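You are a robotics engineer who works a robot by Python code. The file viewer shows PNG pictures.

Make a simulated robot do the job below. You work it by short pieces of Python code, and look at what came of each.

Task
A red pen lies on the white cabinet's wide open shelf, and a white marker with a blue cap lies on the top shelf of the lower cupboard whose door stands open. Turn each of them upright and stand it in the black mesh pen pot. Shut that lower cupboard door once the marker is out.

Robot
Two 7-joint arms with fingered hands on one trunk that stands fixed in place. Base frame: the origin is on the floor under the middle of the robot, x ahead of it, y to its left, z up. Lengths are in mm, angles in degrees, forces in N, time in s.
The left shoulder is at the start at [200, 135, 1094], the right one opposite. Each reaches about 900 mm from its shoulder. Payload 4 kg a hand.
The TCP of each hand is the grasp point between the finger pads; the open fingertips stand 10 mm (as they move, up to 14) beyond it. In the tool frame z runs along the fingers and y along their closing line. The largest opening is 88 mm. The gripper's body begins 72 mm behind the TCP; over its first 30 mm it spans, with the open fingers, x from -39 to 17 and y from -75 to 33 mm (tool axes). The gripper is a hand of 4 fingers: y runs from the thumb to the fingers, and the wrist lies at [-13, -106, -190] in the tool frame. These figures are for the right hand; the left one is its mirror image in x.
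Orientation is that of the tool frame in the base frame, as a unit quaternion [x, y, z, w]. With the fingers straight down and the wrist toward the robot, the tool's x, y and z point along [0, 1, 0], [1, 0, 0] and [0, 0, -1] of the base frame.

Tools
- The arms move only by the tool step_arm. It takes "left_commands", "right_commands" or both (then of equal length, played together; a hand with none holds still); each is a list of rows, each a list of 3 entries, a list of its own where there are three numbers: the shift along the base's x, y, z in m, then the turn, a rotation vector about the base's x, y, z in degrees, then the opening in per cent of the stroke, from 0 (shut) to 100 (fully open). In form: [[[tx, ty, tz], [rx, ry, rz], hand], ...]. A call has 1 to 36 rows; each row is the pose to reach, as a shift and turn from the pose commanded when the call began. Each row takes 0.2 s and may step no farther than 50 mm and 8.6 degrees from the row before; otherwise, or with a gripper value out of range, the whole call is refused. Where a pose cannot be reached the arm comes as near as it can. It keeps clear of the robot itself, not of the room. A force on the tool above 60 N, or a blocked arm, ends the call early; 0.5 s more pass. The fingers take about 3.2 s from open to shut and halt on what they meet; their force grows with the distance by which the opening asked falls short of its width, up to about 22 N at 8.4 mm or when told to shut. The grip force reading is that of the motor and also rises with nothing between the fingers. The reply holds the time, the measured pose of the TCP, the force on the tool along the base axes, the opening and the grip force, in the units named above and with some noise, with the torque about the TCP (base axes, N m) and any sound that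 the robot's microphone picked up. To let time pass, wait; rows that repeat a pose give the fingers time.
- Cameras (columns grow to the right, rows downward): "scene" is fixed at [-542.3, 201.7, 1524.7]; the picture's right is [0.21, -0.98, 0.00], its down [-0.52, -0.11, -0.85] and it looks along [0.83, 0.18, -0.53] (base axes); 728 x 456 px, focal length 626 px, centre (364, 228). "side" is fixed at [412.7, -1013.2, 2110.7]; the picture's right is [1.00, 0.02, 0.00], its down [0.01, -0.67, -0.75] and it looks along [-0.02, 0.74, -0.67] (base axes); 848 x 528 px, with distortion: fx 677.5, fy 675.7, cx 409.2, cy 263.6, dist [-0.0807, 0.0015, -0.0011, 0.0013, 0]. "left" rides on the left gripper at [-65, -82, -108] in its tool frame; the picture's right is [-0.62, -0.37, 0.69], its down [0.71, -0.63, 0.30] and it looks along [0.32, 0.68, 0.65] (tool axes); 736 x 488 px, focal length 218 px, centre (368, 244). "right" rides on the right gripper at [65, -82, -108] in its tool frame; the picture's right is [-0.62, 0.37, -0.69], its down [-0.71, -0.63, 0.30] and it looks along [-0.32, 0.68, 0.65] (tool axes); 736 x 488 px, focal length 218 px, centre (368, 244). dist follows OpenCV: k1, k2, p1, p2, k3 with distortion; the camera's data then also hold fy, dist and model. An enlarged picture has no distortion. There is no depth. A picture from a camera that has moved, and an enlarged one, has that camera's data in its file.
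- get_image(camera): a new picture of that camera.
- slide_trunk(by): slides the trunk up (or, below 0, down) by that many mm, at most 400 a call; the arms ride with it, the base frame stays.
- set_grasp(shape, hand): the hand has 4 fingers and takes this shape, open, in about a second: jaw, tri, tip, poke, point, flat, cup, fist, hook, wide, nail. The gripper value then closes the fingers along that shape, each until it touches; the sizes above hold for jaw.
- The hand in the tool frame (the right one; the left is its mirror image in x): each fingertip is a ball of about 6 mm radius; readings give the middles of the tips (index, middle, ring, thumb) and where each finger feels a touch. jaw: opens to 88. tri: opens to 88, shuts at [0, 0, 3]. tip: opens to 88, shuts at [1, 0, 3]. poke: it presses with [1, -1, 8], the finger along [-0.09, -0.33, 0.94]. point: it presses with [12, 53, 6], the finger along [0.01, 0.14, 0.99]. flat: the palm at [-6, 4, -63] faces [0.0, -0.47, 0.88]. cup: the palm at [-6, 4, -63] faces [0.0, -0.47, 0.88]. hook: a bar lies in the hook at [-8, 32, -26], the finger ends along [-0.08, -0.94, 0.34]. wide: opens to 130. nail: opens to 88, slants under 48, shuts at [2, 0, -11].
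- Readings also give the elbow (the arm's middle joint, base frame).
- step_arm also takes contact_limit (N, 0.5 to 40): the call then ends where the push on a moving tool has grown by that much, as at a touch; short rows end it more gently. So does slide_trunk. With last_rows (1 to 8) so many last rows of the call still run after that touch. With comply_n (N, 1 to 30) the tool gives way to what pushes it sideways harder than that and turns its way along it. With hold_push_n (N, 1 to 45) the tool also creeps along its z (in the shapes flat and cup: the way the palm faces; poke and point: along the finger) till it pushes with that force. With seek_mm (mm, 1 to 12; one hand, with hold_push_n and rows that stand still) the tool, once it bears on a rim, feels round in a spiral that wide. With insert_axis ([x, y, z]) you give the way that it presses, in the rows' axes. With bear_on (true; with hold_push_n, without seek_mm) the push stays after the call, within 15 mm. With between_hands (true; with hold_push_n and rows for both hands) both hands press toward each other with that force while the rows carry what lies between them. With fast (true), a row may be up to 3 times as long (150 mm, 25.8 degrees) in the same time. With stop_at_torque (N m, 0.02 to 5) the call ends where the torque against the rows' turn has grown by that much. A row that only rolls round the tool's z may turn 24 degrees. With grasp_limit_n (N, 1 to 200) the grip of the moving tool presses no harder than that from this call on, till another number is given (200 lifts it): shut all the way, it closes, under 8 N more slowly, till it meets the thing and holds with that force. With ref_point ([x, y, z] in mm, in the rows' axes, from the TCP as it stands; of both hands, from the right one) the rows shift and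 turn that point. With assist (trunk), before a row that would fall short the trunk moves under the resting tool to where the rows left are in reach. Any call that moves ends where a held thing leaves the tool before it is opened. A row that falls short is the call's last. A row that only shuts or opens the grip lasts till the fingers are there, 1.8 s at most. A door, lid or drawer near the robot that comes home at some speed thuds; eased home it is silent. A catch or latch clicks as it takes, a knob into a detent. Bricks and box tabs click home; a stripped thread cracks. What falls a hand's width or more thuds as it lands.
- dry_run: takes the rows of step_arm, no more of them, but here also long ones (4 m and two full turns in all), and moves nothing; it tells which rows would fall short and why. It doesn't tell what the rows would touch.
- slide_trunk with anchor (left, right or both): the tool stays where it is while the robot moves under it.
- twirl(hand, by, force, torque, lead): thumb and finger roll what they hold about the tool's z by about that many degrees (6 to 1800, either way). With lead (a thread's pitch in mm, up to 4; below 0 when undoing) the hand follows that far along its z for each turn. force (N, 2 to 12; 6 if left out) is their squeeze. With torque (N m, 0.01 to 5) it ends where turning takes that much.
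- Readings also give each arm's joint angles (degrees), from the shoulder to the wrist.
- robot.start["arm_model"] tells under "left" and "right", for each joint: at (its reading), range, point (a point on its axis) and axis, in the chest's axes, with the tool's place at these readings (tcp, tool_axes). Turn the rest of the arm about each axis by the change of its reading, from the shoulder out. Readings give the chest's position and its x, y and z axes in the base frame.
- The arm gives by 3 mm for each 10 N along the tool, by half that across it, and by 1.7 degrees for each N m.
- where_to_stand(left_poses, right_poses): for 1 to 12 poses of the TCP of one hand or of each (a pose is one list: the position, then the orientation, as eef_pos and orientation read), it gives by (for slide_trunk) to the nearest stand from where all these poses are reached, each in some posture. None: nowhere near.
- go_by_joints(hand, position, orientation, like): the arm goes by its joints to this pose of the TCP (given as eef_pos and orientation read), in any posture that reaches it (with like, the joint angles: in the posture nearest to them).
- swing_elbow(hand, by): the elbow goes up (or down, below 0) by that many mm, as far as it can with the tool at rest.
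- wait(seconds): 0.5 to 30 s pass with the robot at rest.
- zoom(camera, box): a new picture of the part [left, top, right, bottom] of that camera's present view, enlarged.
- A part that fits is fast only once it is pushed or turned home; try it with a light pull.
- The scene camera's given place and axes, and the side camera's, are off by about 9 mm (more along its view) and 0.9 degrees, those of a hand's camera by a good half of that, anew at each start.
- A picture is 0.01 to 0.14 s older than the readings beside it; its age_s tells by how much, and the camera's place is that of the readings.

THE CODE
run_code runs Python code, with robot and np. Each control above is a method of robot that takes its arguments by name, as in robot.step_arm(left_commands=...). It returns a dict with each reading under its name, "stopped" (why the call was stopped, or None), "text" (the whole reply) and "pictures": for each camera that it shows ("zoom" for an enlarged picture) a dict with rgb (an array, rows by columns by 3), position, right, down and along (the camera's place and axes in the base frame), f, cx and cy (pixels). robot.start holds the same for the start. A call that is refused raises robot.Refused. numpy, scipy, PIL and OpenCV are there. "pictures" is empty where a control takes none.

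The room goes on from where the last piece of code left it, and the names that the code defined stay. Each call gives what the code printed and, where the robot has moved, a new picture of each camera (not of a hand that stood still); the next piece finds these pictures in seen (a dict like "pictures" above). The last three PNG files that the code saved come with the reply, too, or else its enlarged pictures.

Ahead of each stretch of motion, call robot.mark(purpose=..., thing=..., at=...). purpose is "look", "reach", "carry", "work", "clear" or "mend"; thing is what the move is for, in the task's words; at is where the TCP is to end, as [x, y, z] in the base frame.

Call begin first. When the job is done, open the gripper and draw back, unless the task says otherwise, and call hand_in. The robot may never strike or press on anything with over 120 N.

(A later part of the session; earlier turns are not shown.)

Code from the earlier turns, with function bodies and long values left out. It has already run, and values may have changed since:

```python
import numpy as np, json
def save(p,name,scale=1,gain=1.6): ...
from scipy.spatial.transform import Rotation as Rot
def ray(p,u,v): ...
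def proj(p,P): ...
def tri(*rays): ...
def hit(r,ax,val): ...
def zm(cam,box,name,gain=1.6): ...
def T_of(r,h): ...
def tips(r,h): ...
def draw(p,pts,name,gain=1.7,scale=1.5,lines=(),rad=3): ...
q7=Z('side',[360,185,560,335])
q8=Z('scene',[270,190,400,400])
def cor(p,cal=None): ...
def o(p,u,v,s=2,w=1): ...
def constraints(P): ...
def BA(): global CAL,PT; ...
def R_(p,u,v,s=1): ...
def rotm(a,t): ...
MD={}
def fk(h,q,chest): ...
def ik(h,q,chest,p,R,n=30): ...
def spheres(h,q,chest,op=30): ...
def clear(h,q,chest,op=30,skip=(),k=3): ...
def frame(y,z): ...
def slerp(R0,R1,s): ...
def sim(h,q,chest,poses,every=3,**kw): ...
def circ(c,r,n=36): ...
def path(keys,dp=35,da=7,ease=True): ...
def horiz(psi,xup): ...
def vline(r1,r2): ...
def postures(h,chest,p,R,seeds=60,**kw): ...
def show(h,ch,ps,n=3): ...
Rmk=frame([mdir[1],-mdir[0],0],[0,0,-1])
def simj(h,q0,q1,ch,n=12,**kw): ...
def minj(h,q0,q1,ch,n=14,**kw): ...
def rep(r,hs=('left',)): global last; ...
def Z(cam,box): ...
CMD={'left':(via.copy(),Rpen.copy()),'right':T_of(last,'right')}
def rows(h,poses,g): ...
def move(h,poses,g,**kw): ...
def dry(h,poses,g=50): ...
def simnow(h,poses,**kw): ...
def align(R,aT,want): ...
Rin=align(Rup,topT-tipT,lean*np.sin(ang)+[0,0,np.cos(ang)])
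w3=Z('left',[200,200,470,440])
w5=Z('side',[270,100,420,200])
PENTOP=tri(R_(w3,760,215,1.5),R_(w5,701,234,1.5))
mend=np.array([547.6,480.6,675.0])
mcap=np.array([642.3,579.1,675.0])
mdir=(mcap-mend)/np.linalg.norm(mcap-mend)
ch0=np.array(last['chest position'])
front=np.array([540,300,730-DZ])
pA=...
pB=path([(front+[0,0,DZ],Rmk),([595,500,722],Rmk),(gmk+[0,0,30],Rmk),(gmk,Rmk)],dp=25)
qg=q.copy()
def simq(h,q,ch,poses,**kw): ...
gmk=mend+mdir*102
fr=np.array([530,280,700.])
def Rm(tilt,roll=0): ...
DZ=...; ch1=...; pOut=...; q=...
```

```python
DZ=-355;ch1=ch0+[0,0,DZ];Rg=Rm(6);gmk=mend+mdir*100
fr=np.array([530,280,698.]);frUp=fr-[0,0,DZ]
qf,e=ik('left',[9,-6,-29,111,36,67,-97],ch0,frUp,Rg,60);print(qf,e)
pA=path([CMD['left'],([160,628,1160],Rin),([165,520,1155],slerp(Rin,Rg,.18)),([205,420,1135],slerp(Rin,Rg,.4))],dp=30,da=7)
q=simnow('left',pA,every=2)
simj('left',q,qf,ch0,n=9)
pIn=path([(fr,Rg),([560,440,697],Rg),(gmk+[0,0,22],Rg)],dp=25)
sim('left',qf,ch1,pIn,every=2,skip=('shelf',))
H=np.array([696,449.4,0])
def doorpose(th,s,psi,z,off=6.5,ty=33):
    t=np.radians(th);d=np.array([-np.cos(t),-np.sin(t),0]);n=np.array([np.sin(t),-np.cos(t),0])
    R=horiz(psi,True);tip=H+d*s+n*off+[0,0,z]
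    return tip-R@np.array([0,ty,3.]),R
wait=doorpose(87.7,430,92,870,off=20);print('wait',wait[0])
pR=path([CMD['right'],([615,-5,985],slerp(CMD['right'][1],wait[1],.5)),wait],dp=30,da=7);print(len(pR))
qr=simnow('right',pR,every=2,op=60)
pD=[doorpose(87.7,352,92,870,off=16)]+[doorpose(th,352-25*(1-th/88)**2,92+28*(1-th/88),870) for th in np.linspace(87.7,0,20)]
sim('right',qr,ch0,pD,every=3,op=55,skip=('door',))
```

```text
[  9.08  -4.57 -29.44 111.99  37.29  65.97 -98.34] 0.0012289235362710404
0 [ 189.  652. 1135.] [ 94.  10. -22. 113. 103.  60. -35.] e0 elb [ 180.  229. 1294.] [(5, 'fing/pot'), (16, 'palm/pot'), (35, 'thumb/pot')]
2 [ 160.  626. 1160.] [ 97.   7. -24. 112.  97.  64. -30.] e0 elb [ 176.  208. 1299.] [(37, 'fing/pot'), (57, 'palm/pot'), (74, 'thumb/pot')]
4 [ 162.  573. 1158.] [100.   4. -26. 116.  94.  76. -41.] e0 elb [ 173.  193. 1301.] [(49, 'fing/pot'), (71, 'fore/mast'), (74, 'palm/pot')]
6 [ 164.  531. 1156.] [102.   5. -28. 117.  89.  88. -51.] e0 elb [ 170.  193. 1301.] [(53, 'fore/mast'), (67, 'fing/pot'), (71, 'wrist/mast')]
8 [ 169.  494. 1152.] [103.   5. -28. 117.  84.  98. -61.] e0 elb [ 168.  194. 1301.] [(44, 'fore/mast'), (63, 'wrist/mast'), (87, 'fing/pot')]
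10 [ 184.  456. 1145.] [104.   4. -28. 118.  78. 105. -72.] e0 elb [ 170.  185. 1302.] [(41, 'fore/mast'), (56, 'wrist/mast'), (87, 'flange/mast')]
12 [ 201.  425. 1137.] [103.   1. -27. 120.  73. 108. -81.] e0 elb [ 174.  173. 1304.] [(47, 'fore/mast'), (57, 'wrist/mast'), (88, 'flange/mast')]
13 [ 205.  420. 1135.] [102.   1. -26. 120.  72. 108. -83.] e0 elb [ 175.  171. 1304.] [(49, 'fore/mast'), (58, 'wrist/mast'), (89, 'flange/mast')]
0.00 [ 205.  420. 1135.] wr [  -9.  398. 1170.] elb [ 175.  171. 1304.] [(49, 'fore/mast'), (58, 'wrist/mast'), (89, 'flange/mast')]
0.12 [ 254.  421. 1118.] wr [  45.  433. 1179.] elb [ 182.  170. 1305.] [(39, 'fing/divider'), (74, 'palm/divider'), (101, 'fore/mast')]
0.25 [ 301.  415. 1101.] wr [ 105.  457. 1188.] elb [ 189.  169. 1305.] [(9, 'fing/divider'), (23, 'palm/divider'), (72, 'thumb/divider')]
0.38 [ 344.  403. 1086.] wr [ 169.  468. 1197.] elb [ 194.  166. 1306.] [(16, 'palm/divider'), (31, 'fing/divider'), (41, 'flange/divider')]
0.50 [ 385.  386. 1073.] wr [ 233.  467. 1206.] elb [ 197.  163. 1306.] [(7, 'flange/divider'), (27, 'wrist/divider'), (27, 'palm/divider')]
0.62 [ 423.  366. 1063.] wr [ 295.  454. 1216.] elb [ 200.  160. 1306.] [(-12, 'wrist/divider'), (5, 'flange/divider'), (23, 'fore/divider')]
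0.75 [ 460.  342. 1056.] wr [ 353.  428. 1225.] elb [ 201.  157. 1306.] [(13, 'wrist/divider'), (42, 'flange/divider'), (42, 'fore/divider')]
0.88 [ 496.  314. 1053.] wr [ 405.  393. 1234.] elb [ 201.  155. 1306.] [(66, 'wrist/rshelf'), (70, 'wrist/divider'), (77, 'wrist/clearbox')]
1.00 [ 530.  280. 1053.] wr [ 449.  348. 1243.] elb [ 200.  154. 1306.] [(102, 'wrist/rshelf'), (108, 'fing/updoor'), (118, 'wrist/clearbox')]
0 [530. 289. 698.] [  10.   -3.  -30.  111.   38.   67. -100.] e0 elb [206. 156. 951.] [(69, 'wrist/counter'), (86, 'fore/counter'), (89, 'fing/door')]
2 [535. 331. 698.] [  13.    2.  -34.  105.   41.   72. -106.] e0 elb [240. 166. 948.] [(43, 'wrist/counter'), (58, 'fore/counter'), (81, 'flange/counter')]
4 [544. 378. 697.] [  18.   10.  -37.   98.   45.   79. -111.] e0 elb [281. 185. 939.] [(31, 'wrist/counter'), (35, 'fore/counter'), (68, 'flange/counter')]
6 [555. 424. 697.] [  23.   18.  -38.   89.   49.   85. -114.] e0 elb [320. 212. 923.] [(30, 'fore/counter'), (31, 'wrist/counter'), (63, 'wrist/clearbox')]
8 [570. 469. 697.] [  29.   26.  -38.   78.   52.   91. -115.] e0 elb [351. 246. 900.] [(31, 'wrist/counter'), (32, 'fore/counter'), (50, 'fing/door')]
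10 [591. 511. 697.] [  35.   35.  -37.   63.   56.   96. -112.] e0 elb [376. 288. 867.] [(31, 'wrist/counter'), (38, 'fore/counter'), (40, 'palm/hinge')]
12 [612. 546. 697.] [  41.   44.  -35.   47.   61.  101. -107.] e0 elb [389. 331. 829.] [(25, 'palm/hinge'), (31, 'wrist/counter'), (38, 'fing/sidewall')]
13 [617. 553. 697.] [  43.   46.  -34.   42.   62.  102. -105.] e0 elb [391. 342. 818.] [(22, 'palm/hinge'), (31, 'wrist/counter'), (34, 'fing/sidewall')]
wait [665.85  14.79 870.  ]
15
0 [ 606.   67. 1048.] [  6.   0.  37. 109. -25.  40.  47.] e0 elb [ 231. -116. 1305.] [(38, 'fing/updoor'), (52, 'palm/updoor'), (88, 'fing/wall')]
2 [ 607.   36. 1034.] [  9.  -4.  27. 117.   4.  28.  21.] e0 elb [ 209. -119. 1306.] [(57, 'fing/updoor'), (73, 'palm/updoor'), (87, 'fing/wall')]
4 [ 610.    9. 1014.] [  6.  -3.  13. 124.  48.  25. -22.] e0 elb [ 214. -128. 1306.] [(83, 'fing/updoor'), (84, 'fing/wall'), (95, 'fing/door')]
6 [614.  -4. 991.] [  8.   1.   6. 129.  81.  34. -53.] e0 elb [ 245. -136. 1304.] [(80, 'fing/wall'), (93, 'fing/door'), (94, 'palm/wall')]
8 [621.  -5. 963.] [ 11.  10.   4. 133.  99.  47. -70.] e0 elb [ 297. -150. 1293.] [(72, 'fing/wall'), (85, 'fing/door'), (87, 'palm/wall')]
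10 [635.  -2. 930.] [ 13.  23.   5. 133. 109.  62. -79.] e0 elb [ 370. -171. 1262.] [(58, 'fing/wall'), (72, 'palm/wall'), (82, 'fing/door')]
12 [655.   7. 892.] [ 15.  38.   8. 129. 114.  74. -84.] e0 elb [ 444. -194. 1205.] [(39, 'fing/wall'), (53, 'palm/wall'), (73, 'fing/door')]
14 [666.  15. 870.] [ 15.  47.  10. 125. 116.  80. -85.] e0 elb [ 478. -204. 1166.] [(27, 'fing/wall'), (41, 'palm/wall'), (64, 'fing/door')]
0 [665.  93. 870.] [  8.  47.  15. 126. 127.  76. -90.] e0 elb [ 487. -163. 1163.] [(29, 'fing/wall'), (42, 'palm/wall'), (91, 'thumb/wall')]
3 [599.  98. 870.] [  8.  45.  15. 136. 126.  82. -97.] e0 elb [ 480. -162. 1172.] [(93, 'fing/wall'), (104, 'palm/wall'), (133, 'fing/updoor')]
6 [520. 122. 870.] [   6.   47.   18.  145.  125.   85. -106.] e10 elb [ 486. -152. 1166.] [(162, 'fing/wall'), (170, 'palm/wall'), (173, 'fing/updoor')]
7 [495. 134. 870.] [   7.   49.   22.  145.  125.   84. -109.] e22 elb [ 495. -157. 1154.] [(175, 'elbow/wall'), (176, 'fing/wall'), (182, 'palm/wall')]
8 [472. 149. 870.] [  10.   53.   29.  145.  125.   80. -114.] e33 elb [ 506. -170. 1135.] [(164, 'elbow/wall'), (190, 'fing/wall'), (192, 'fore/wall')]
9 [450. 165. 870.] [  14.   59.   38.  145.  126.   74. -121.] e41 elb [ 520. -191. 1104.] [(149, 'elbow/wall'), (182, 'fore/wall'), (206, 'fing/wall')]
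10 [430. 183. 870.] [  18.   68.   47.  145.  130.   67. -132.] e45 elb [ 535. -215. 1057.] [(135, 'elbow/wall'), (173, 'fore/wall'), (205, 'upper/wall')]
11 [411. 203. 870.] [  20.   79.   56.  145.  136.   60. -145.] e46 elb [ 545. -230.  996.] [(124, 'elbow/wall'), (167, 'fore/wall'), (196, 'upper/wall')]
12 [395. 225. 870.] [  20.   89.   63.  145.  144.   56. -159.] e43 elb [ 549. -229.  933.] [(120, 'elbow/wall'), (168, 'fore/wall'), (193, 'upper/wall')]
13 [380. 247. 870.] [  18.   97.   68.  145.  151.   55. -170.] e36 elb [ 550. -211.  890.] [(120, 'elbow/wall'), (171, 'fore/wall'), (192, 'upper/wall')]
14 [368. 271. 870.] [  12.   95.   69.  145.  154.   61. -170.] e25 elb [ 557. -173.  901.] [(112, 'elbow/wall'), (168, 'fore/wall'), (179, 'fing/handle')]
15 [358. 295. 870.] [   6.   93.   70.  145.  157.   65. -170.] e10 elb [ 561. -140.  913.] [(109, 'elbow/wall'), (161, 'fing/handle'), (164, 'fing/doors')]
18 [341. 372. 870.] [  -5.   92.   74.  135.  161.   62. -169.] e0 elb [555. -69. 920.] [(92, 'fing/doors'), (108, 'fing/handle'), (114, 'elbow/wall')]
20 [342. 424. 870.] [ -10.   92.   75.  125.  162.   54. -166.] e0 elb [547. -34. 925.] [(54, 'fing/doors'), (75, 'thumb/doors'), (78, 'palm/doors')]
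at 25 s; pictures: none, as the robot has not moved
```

```python
for end,f in [([290,340,1110],.62),([340,300,1095],.75),([400,280,1080],.85),([450,275,1070],.93)]:
    pA=path([CMD['left'],([160,628,1160],Rin),([168,505,1152],slerp(Rin,Rg,.2)),([225,390,1130],slerp(Rin,Rg,.46)),(end,slerp(Rin,Rg,f))],dp=32,da=7)
    q,w,mg,em=simq('left',np.array(last['left_joint angles']),ch0,pA,skip=('pot',))
    print(end,len(pA),q.round(),w,mg,em,minj('left',q,qf,ch0))
UP=150;ch2=ch1+[0,0,UP];ZD=890
wait=doorpose(87.7,430,92,ZD-DZ-UP,off=16);print('wait',wait[0])
pR=path([CMD['right'],([625,25,1075],slerp(CMD['right'][1],wait[1],.5)),wait],dp=30,da=5);print(len(pR))
qr=simnow('right',pR,every=3,op=70)
pD=[doorpose(87.7,352,92,ZD,off=16)]+[doorpose(th,352-25*(1-th/88)**2,92+28*(1-(th/88)**2),ZD) for th in np.linspace(87.7,0,20)]
sim('right',qr,ch2,pD,every=3,op=55,skip=('door',))
```

```text
[290, 340, 1110] 19 [  93.  -11.  -16.  127.   59.  104. -103.] (39, 'fore/mast') 6 0 (14, 'wrist/divider')
[340, 300, 1095] 22 [  87.  -18.   -7.  128.   54.   97. -109.] (39, 'fore/mast') 6 0 (38, 'wrist/divider')
[400, 280, 1080] 24 [  80.  -19.    5.  127.   53.   88. -110.] (39, 'fore/mast') 6 0 (63, 'wrist/divider')
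[450, 275, 1070] 26 [  75.  -15.   15.  122.   49.   80. -109.] (39, 'fore/mast') 6 0 (85, 'wrist/divider')
wait [ 661.86   14.95 1095.  ]
20
0 [ 607.   72. 1051.] [  5.   1.  37. 108. -27.  42.  48.] e0 elb [ 235. -115. 1305.] [(33, 'fing/updoor'), (51, 'palm/updoor'), (85, 'fing/wall')]
3 [ 611.   52. 1059.] [  9.  -4.  29. 112.   2.  32.  24.] e0 elb [ 210. -118. 1306.] [(42, 'fing/updoor'), (61, 'palm/updoor'), (81, 'fing/wall')]
6 [ 617.   35. 1068.] [  8.  -5.  17. 116.  38.  31.  -6.] e0 elb [ 207. -124. 1307.] [(56, 'fing/updoor'), (74, 'fing/wall'), (79, 'palm/updoor')]
9 [ 625.   25. 1075.] [  8.  -3.  10. 119.  66.  38. -29.] e0 elb [ 219. -131. 1306.] [(66, 'fing/wall'), (66, 'fing/updoor'), (83, 'palm/wall')]
12 [ 635.   20. 1082.] [ 10.   1.   7. 121.  86.  48. -41.] e0 elb [ 243. -138. 1304.] [(56, 'fing/wall'), (71, 'fing/updoor'), (73, 'palm/wall')]
15 [ 647.   16. 1089.] [ 12.   7.   6. 122.  99.  59. -47.] e0 elb [ 276. -147. 1298.] [(44, 'fing/wall'), (60, 'palm/wall'), (72, 'fing/updoor')]
18 [ 660.   15. 1094.] [ 13.  12.   7. 123. 109.  68. -50.] e0 elb [ 311. -156. 1289.] [(31, 'fing/wall'), (47, 'palm/wall'), (71, 'fing/updoor')]
19 [ 662.   15. 1095.] [ 13.  13.   7. 123. 111.  70. -50.] e0 elb [ 315. -157. 1287.] [(29, 'fing/wall'), (45, 'palm/wall'), (71, 'fing/updoor')]
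0 [665.  93. 890.] [  5.  14.  12. 123. 121.  61. -55.] e0 elb [ 320. -138. 1081.] [(30, 'fing/wall'), (42, 'palm/wall'), (91, 'thumb/wall')]
3 [600.  96. 890.] [  6.   7.  12. 131. 117.  67. -55.] e0 elb [ 283. -136. 1092.] [(91, 'fing/wall'), (100, 'palm/wall'), (114, 'fing/updoor')]
6 [521. 119. 890.] [  5.   0.  14. 140. 115.  71. -55.] e0 elb [ 237. -129. 1100.] [(160, 'fing/updoor'), (165, 'palm/updoor'), (166, 'fing/wall')]
9 [451. 162. 890.] [  0.  -5.  19. 145. 119.  69. -55.] e5 elb [ 201. -122. 1102.] [(209, 'fing/updoor'), (210, 'palm/updoor'), (229, 'fing/wall')]
10 [431. 180. 890.] [ -1.  -6.  23. 145. 121.  68. -55.] e10 elb [ 194. -120. 1101.] [(222, 'palm/updoor'), (222, 'fing/updoor'), (245, 'palm/wall')]
11 [413. 200. 890.] [ -2.  -7.  27. 145. 125.  66. -55.] e11 elb [ 189. -118. 1101.] [(236, 'palm/updoor'), (237, 'fing/updoor'), (251, 'fing/counter')]
12 [397. 221. 890.] [ -4.  -7.  31. 145. 129.  64. -57.] e10 elb [ 187. -116. 1101.] [(230, 'fing/counter'), (250, 'fing/handle'), (250, 'fing/doors')]
13 [382. 244. 890.] [ -6.  -6.  35. 145. 135.  62. -60.] e5 elb [ 189. -114. 1101.] [(211, 'fing/counter'), (223, 'fing/doors'), (224, 'fing/handle')]
15 [360. 293. 890.] [-11.  -2.  42. 142. 145.  56. -68.] e0 elb [ 212. -107. 1101.] [(169, 'fing/counter'), (170, 'fing/doors'), (177, 'fing/handle')]
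18 [342. 371. 890.] [-19.  11.  48. 131. 159.  48. -83.] e0 elb [ 276.  -79. 1089.] [(93, 'fing/doors'), (103, 'fing/counter'), (122, 'palm/doors')]
20 [342. 424. 890.] [-37.  16.  34. 122. 162.  45. -86.] e0 elb [ 290.  -40. 1077.] [(54, 'fing/doors'), (70, 'fing/counter'), (75, 'thumb/doors')]
at 25 s; pictures: none, as the robot has not moved
```

```python
endA=np.array([400,280,1080.])
pA=path([CMD['left'],([160,628,1160],Rin),([172,505,1152],slerp(Rin,Rg,.18)),([230,390,1130],slerp(Rin,Rg,.44)),(endA,slerp(Rin,Rg,.85))],dp=32,da=7)
print(simq('left',np.array(last['left_joint angles']),ch0,pA,skip=('pot',)))
pR=path([CMD['right'],([625,25,1075],slerp(CMD['right'][1],wait[1],.5)),wait],dp=30,da=7)
t1=robot.dry_run(left_commands=rows('left',pA,42))['text'];t2=robot.dry_run(right_commands=rows('right',pR,70))['text'];print(t1,t2)
if t1.startswith('every row') and t2.startswith('every row'):
    robot.mark(purpose='clear',thing='red pen',at=endA.tolist())
    r=move('left',pA,42)
    if not r['stopped']:
        robot.mark(purpose='reach',thing='lower cupboard door',at=wait[0].tolist())
        r=move('right',pR,70)
    print(minj('left',np.array(last['left_joint angles']),qf,ch0))
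```

```text
(array([  79.43,  -18.94,    4.84,  126.82,   52.73,   87.89, -110.01]), (39, 'fore/mast'), 8, 0)
every row is in reach
left fingertips at the last pose, as now bent (base frame): [[419.0, 263.0, 1085.0], [425.0, 276.0, 1084.0], [393.0, 307.0, 1124.0], [379.0, 290.0, 1071.0]] every row is in reach
right fingertips at the last pose, as now bent (base frame): [[710.0, 19.0, 1100.0], [711.0, 20.0, 1086.0], [711.0, 17.0, 1072.0], [611.0, 15.0, 1095.0]]
stopped None t 30.7 chest [200.8, 0.5, 944.2]
  left {'eef_pos': [399.4, 277.6, 1081.4], 'orientation': [0.839, 0.528, 0.065, 0.117], 'contact_force': [-0.1, 0.5, 0.7], 'gripper_width': 35.4, 'grip_force': 0.0, 'fingertips': [[-6.6, 24.2, 2.7], [6.8, 23.9, 4.0], [21.2, -6.3, -46.9], [-0.1, -24.4, 2.9]], 'joint angles': [80.9, -19.2, 5.7, 126.5, 52.6, 88.8, -110.3], 'elbow': [193.1, 50.6, 1299.4]}
  extra {"left joints allow a turn about the tool's z of": [90.0, -20.0]}
stopped None t 34.7 chest [200.9, 0.4, 944.1]
  right {'eef_pos': [661.7, 15.8, 1095.6], 'orientation': [-0.491, -0.507, -0.492, 0.51], 'contact_force': [-0.4, -1.3, -0.1], 'gripper_width': 63.5, 'grip_force': 0.1, 'fingertips': [[4.9, 35.6, 3.0], [-9.5, 37.1, 3.0], [-22.5, 37.1, -0.4], [-0.1, -38.8, 3.4]], 'joint angles': [11.9, 12.7, 5.7, 123.3, 110.7, 69.7, -50.0], 'elbow': [313.0, -156.2, 1289.6]}
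  extra {"right joints allow a turn about the tool's z of": [190.0, -230.0]}
(63, 'wrist/divider')
at 35 s; pictures: scene, right, left, side
```

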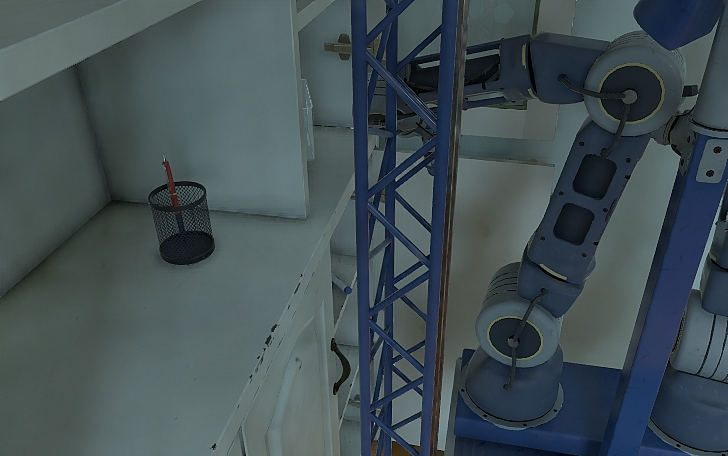

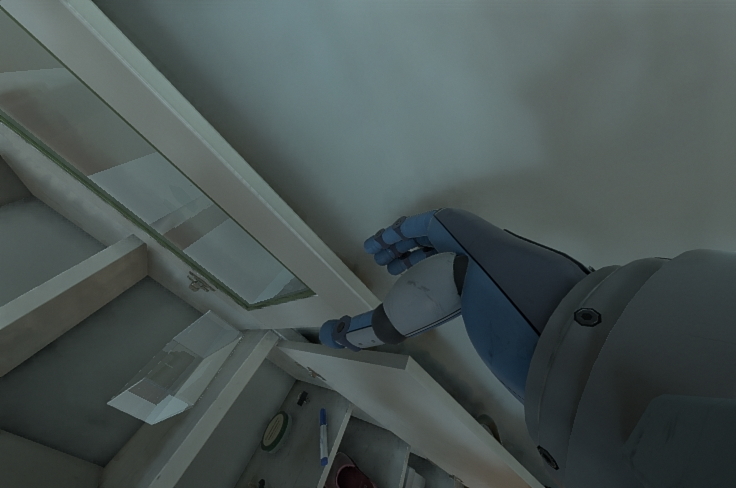

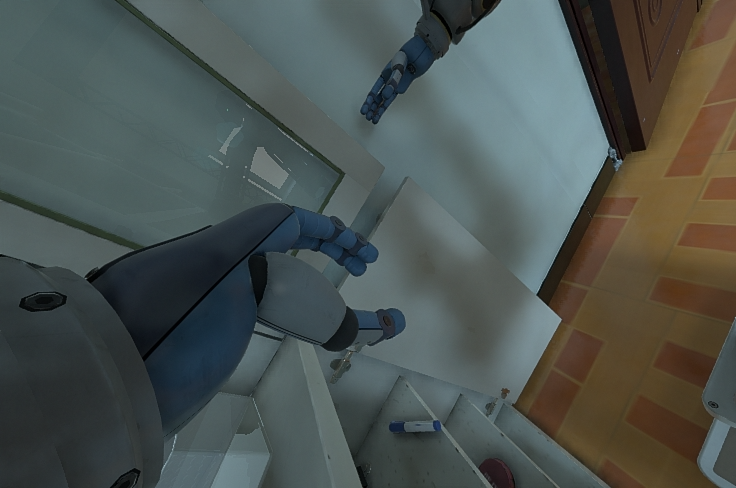

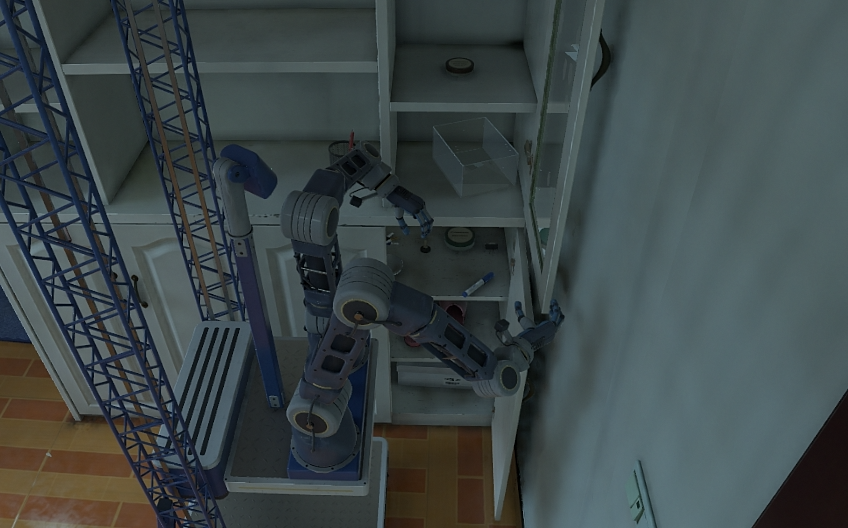

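```python
wL=Z('left',[330,360,520,486]);wR=Z('right',[240,340,520,488])
robot.mark(purpose='reach',thing='white marker with a blue cap',at=gmk.tolist())
r=robot.go_by_joints(hand='left',position=frUp.tolist(),orientation=Rot.from_matrix(Rg).as_quat().tolist(),like=qf.tolist());rep(r)
CMD['left']=(frUp.copy(),Rg)
wl=min(clear('left',np.array(last['left_joint angles']),ch0+[0,0,d])[0] for d in np.linspace(0,DZ,15))
wr=min(clear('right',np.array(last['right_joint angles']),ch0+[0,0,d],op=65)[0] for d in np.linspace(0,DZ,15));print(wl,wr)
def trunk(by):
    r=robot.slide_trunk(by=by);rep(r,('left','right'))
    for h in CMD: CMD[h]=(CMD[h][0]+[0,0,by],CMD[h][1]) if not r['stopped'] else T_of(r,h)
    return r
if not r['stopped'] and wl[0]>25 and wr[0]>20: trunk(DZ)
draw(cor(wL),[mend,mcap,gmk],'a.png',scale=1.5,gain=2);draw(cor(wR),[mend,mcap,gmk,PT['dti'],PT['dto']],'b.png',scale=1.5,gain=2)
```

```text
stopped None t 37.8 chest [200.9, 0.5, 943.9]
  left {'eef_pos': [530.4, 279.9, 1053.4], 'orientation': [0.918, 0.392, 0.049, -0.021], 'contact_force': [0.9, 0.3, -0.1], 'gripper_width': 35.4, 'grip_force': 0.0, 'fingertips': [[-6.6, 24.2, 2.7], [6.8, 23.9, 4.0], [21.2, -6.3, -46.9], [-0.1, -24.4, 2.9]], 'joint angles': [9.3, -4.9, -29.3, 112.1, 37.2, 65.9, -98.3], 'elbow': [197.7, 154.1, 1307.2]}
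(47, 'wrist/counter') (32, 'fing/wall')
stopped None t 42.7 chest [200.6, -0.3, 590.0]
  left {'eef_pos': [530.0, 279.1, 699.1], 'orientation': [0.918, 0.392, 0.049, -0.021], 'contact_force': [0.4, -0.3, 0.2], 'gripper_width': 35.4, 'grip_force': 0.1, 'fingertips': [[-6.6, 24.2, 2.7], [6.8, 23.9, 4.0], [21.2, -6.3, -46.9], [-0.1, -24.4, 2.9]], 'joint angles': [10.0, -4.9, -28.6, 112.0, 37.2, 66.1, -98.2], 'elbow': [197.1, 156.8, 953.0]}
  right {'eef_pos': [661.2, 16.0, 740.9], 'orientation': [-0.491, -0.507, -0.492, 0.51], 'contact_force': [-0.4, -0.1, 0.3], 'gripper_width': 63.5, 'grip_force': 0.1, 'fingertips': [[4.9, 35.6, 3.0], [-9.5, 37.1, 3.0], [-22.5, 37.1, -0.4], [-0.1, -38.8, 3.4]], 'joint angles': [12.4, 12.7, 6.3, 123.4, 110.7, 69.6, -50.0], 'elbow': [313.6, -155.5, 931.4]}
at 43 s; pictures: scene, right, left, side, a.png, b.png
```

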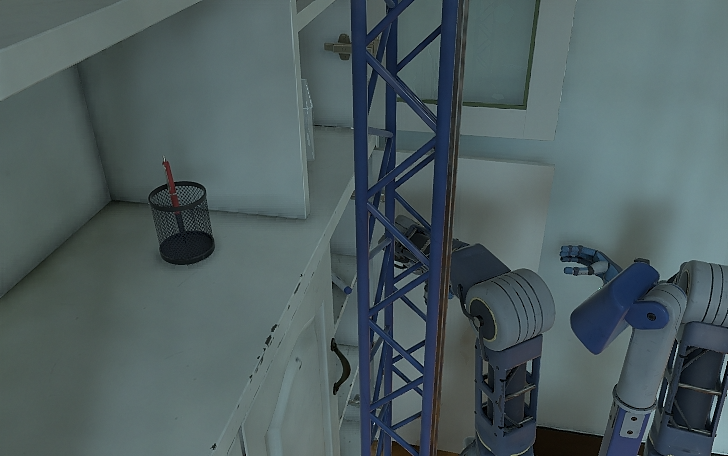

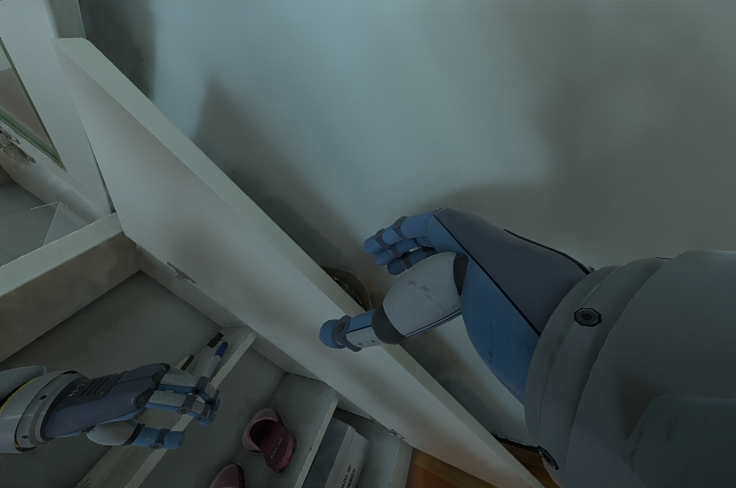

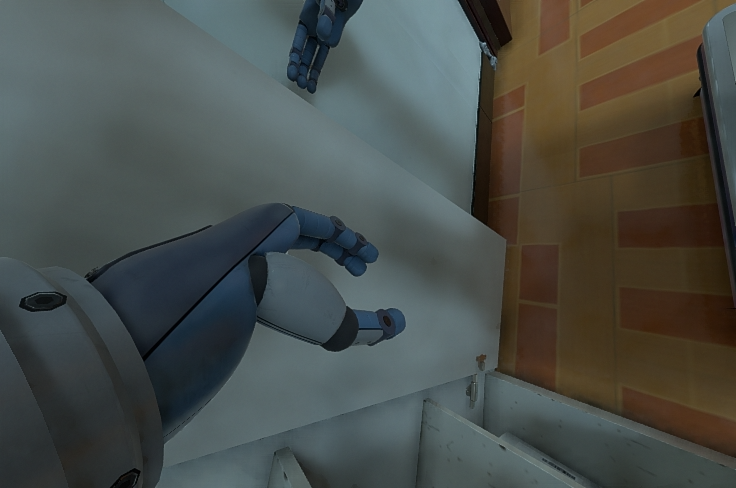

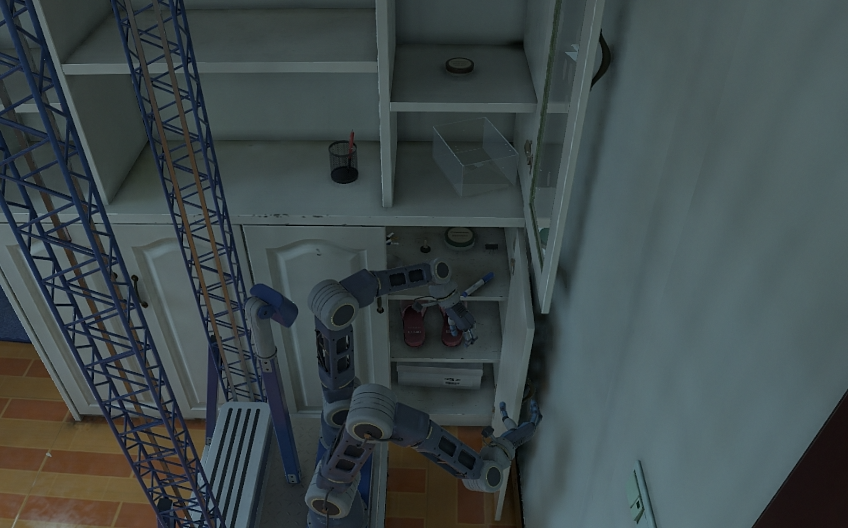

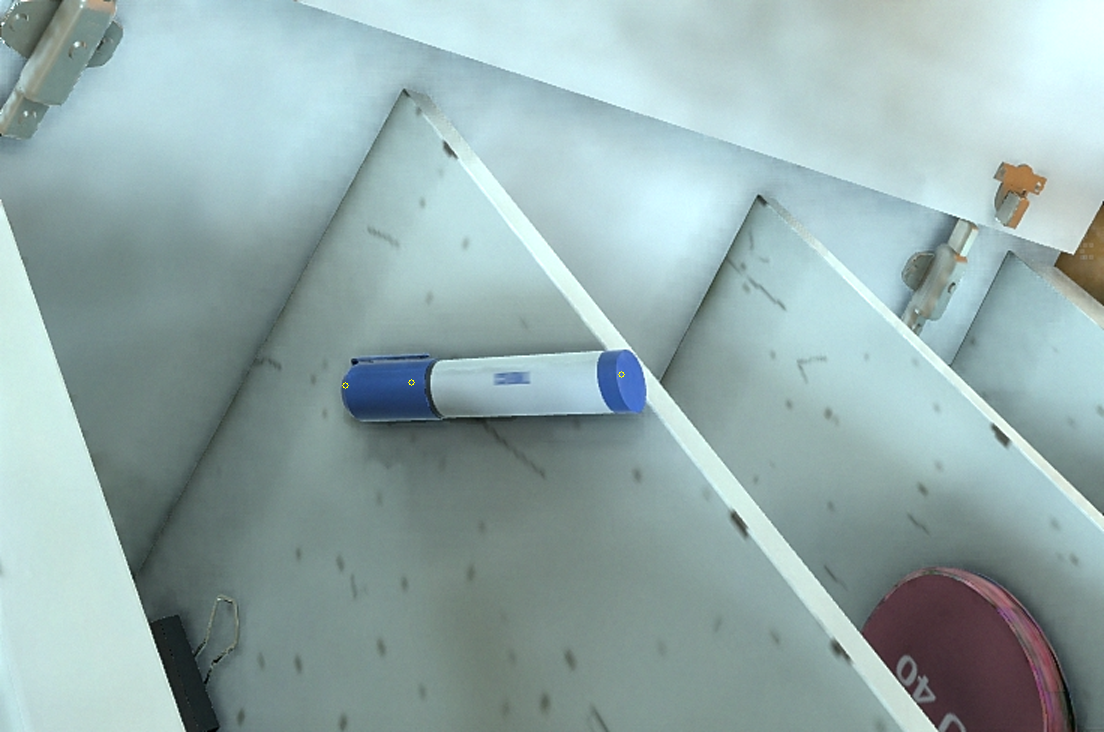

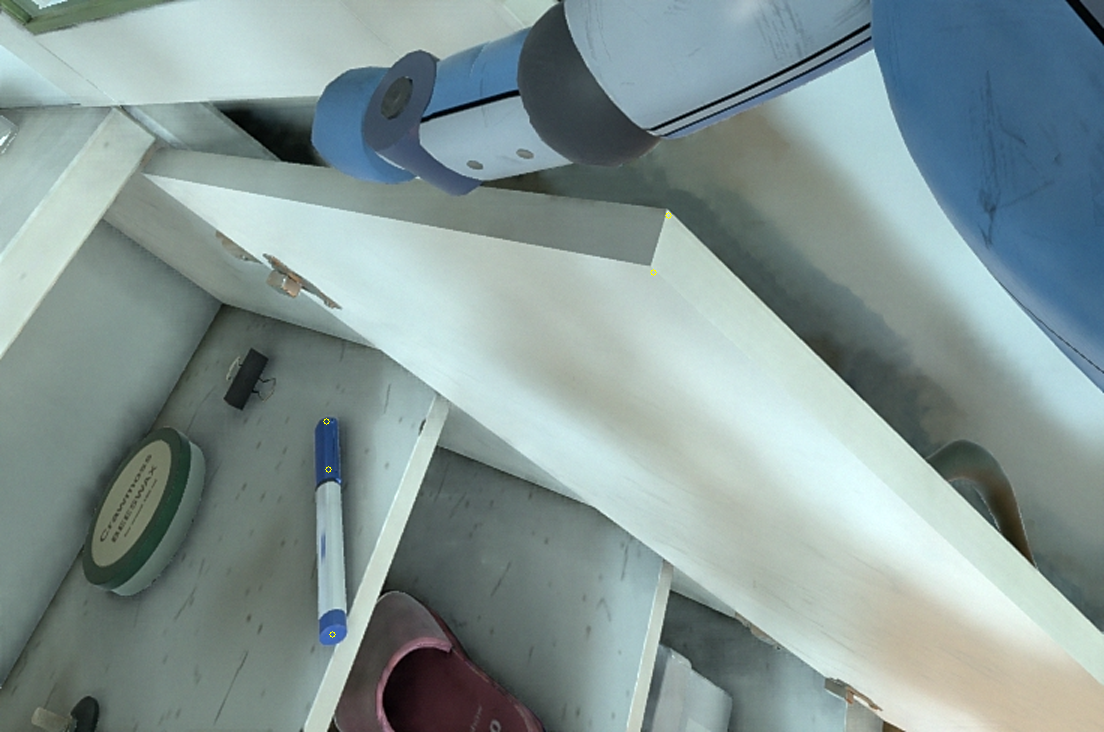

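```python
a=tri(R_(wL,630,381,1.5),R_(wR,333,635,1.5),R_(q7,877,770,2),R_(q8,786,438,2));b=tri(R_(wL,437,388,1.5),R_(wR,328,487,1.5),R_(q7,1003,677,2));print(a,b)
mdir=(b[0]-a[0])*[1,1,0];mdir/=np.linalg.norm(mdir);mend=a[0];print(mdir)
Rmk=frame([mdir[1],-mdir[0],0],[0,0,-1]);Rg=Rm(6);gmk=mend+mdir*101;gmk[2]=675;print(gmk)
hv=np.array([gmk[0],gmk[1],698])
pIn=path([CMD['left'],([550,430,704],Rg),([590,520,703],Rg),(hv,Rg)],dp=22)
simnow('left',pIn,every=2,skip=('shelf',))
t1=robot.dry_run(left_commands=rows('left',pIn,42))['text'];print(t1)
if t1.startswith('every row'): r=move('left',pIn,42)
w3=Z('left',[260,170,520,400]);w5=Z('side',[400,215,560,315]);tl2=tips(last,'left')
draw(cor(w3),[mend,mend+mdir*137,gmk]+list(tl2),'a.png',scale=2,gain=2.2);draw(cor(w5),[mend,gmk]+list(tl2),'b.png',scale=1.5)
```

```text
(array([547.33, 481.07, 674.08]), [2.5, 0.5, 1.5, 1.2]) (array([608.01, 545.82, 672.68]), [0.3, 0.7, 0.4])
[ 0.68  0.73 -0.  ]
[616.4  554.76 675.  ]
0 [530. 288. 699.] [  11.   -3.  -30.  111.   38.   67. -100.] e0 elb [206. 154. 952.] [(70, 'wrist/counter'), (87, 'fore/counter'), (90, 'fing/door')]
2 [532. 324. 701.] [  13.    1.  -33.  106.   40.   72. -105.] e0 elb [233. 163. 950.] [(44, 'wrist/counter'), (60, 'fore/counter'), (82, 'flange/counter')]
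4 [537. 366. 703.] [  17.    8.  -36.  100.   43.   77. -109.] e0 elb [266. 178. 944.] [(27, 'wrist/counter'), (35, 'fore/counter'), (64, 'flange/counter')]
6 [545. 406. 704.] [  22.   14.  -37.   92.   46.   83. -113.] e0 elb [300. 199. 933.] [(25, 'wrist/counter'), (26, 'fore/counter'), (59, 'wrist/clearbox')]
8 [555. 447. 704.] [  27.   21.  -38.   84.   50.   88. -114.] e0 elb [330. 226. 916.] [(24, 'wrist/counter'), (25, 'fore/counter'), (56, 'wrist/clearbox')]
10 [571. 485. 704.] [  32.   29.  -37.   73.   53.   93. -114.] e0 elb [356. 259. 893.] [(25, 'wrist/counter'), (29, 'fore/counter'), (54, 'fing/door')]
12 [591. 521. 703.] [  37.   37.  -36.   60.   57.   97. -111.] e0 elb [376. 297. 862.] [(25, 'wrist/counter'), (34, 'fore/counter'), (37, 'palm/hinge')]
14 [612. 549. 699.] [  42.   44.  -34.   46.   61.  101. -106.] e0 elb [388. 334. 827.] [(24, 'palm/hinge'), (29, 'wrist/counter'), (39, 'fing/sidewall')]
15 [616. 555. 698.] [  43.   46.  -34.   42.   61.  102. -104.] e0 elb [390. 343. 818.] [(22, 'palm/hinge'), (30, 'wrist/counter'), (34, 'fing/sidewall')]
every row is in reach
left fingertips at the last pose, as now bent (base frame): [[629.0, 534.0, 694.0], [639.0, 544.0, 695.0], [623.0, 571.0, 747.0], [598.0, 572.0, 695.0]]
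stopped None t 47.0 chest [200.7, -0.2, 589.5]
  left {'eef_pos': [617.3, 555.5, 698.4], 'orientation': [0.917, 0.395, 0.048, -0.021], 'contact_force': [0.4, 0.7, 0.2], 'gripper_width': 35.4, 'grip_force': 0.1, 'fingertips': [[-6.6, 24.2, 2.7], [6.8, 23.9, 4.0], [21.2, -6.3, -46.9], [-0.1, -24.4, 2.9]], 'joint angles': [43.9, 46.1, -33.0, 41.2, 61.0, 101.9, -103.9], 'elbow': [388.9, 340.4, 815.8]}
  extra {"left joints allow a turn about the tool's z of": [10.0, -200.0]}
at 47 s; pictures: scene, left, side, a.png, b.png
```

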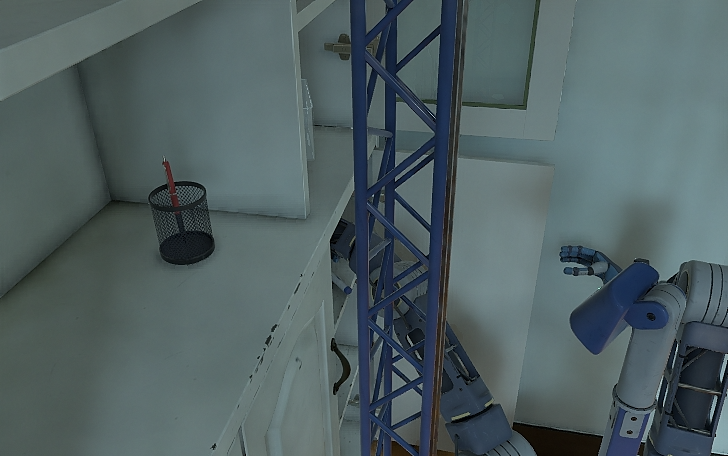

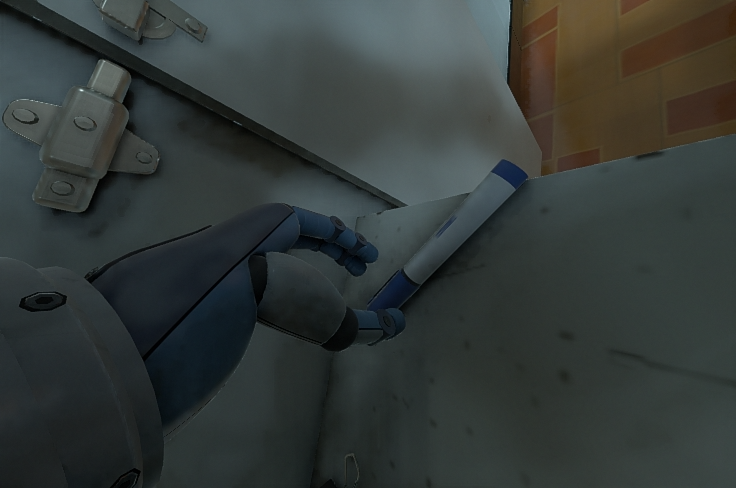

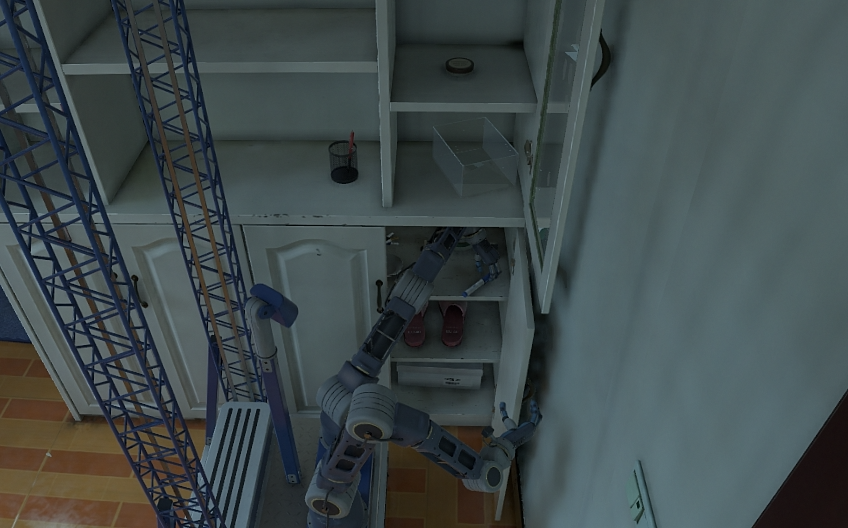

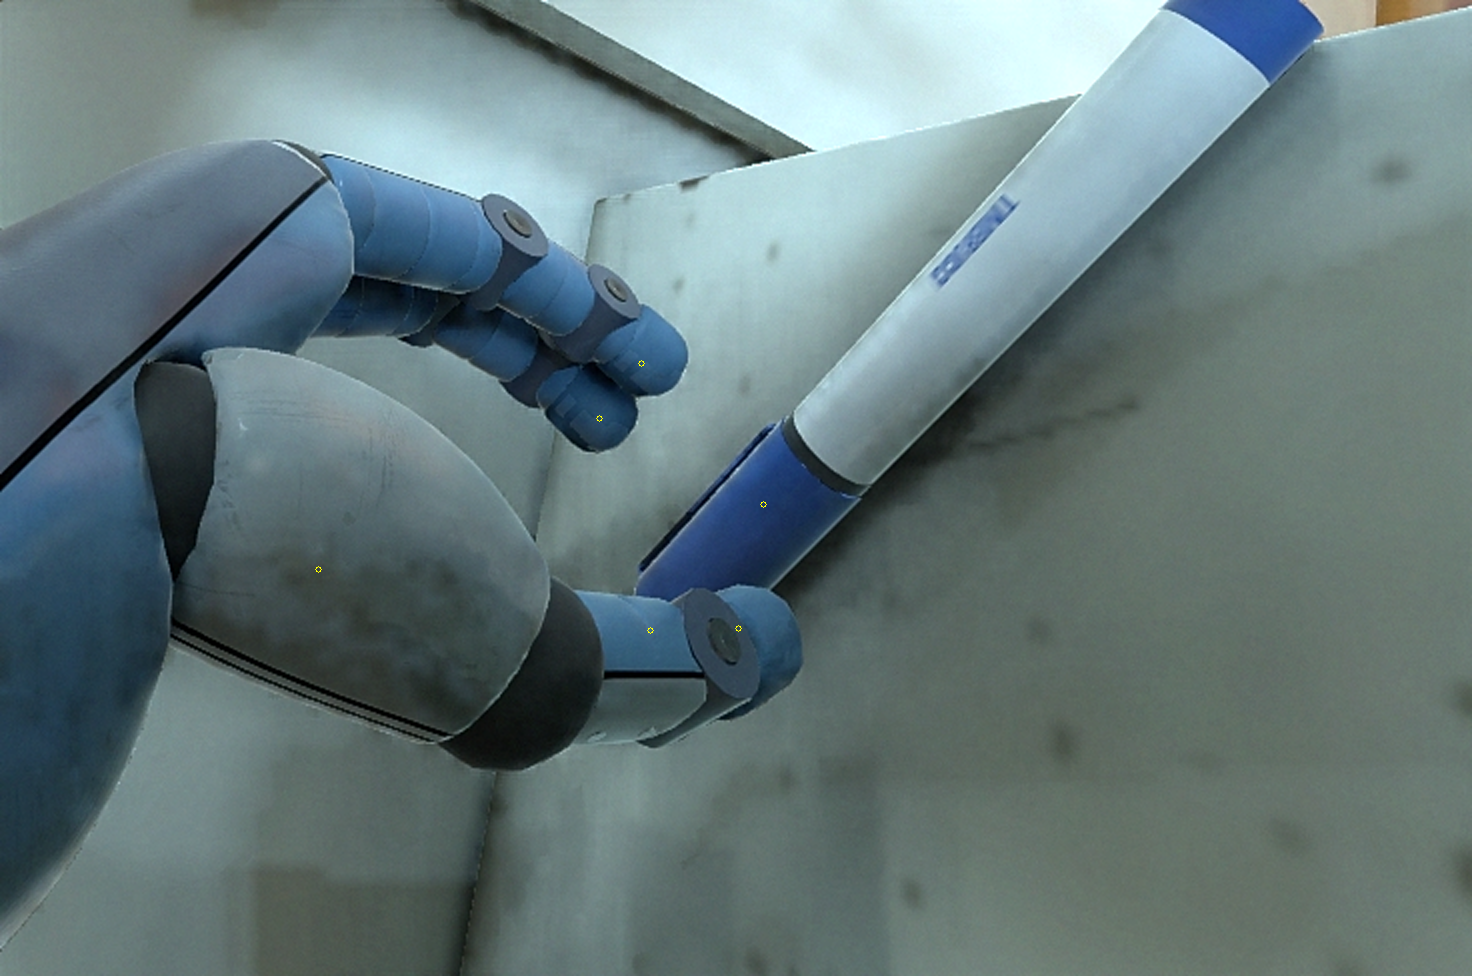

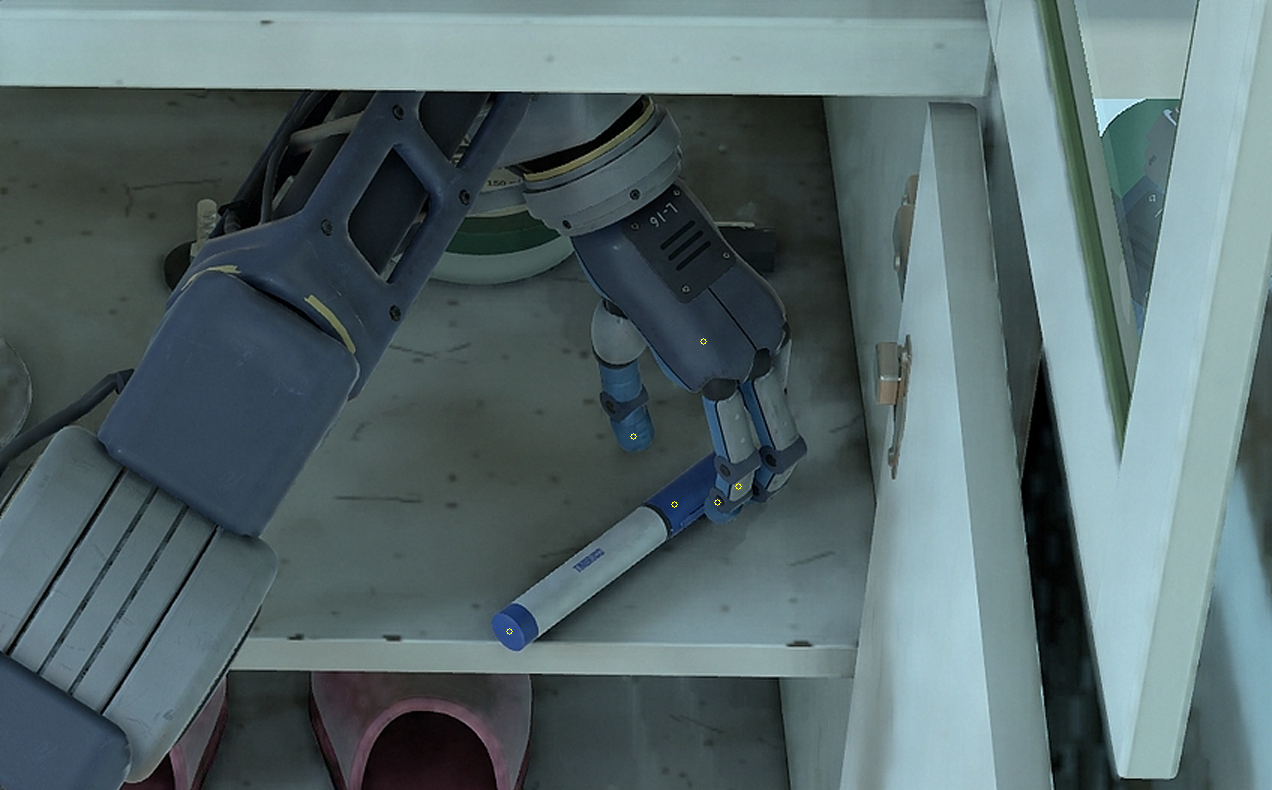

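```python
print(tri(R_(w3,822,456,2),R_(wR,328,487,1.5),R_(q7,1003,677,2)))
g3=gmk+mdir*2
ps=[([g3[0],g3[1],z],Rg) for z in (693.5,689,684.5,681,678.5,677,676,675)]
r=move('left',ps,42,contact_limit=2)
if last['left_eef_pos'][2]<679:
    CMD['left']=(CMD['left'][0],Rg)
    r=move('left',[CMD['left']]*2,0,grasp_limit_n=10)
w3=Z('left',[260,130,560,400]);w5=Z('side',[400,215,560,315]);tl2=tips(last,'left')
draw(cor(w3),list(tl2),'a.png',scale=1.5,gain=2.2);draw(cor(w5),list(tl2),'b.png',scale=1.5)
```

```text
(array([607.85, 545.73, 672.6 ]), [0.7, 0.9, 0.3])
stopped stopped in row 8 (left hand): the force on the tool changed by as much as was asked; the commanded pose now lies on the row's line, as far along as the tool got t 49.4 chest [200.7, -0.2, 589.5]
  left {'eef_pos': [617.0, 555.6, 675.2], 'orientation': [0.917, 0.395, 0.049, -0.02], 'contact_force': [1.1, 0.4, 1.1], 'gripper_width': 35.4, 'grip_force': 0.1, 'fingertips': [[-6.6, 24.2, 2.7], [6.8, 23.9, 4.0], [21.2, -6.3, -46.9], [-0.1, -24.4, 2.9]], 'joint angles': [42.7, 45.6, -33.0, 46.7, 60.1, 98.9, -107.5], 'elbow': [389.9, 339.8, 819.9]}
  extra {'left_touch': [[-11.4, 26.1, 9.7], None, None, None], "left joints allow a turn about the tool's z of": [10.0, -200.0], 'stopped in row 8 (left hand)': "the force on the tool changed by as much as was asked; the commanded pose now lies on the row's line, as far along as the tool got"}
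stopped None t 51.5 chest [200.7, -0.2, 589.5]
  left {'eef_pos': [618.0, 555.8, 677.8], 'orientation': [0.917, 0.395, 0.048, -0.021], 'contact_force': [-0.5, 0.2, 0.3], 'gripper_width': 10.4, 'grip_force': 10.2, 'fingertips': [[-7.9, 11.9, 3.7], [7.4, 12.2, 3.7], [21.4, -5.9, -51.8], [-0.3, -13.2, 3.7]], 'joint angles': [42.6, 45.6, -33.0, 46.7, 60.1, 98.9, -107.4], 'elbow': [389.9, 339.8, 819.9]}
  extra {'left_mean force': [0.25, -0.15, 1.11], 'left_touch': [[-7.8, 9.8, 2.5], [7.9, 7.7, 3.2], None, [-0.4, -9.4, 2.2]], 'right_mean force': [0.19, 0.01, -0.01], "left joints allow a turn about the tool's z of": [10.0, -200.0]}
at 52 s; pictures: scene, left, side, a.png, b.png
```

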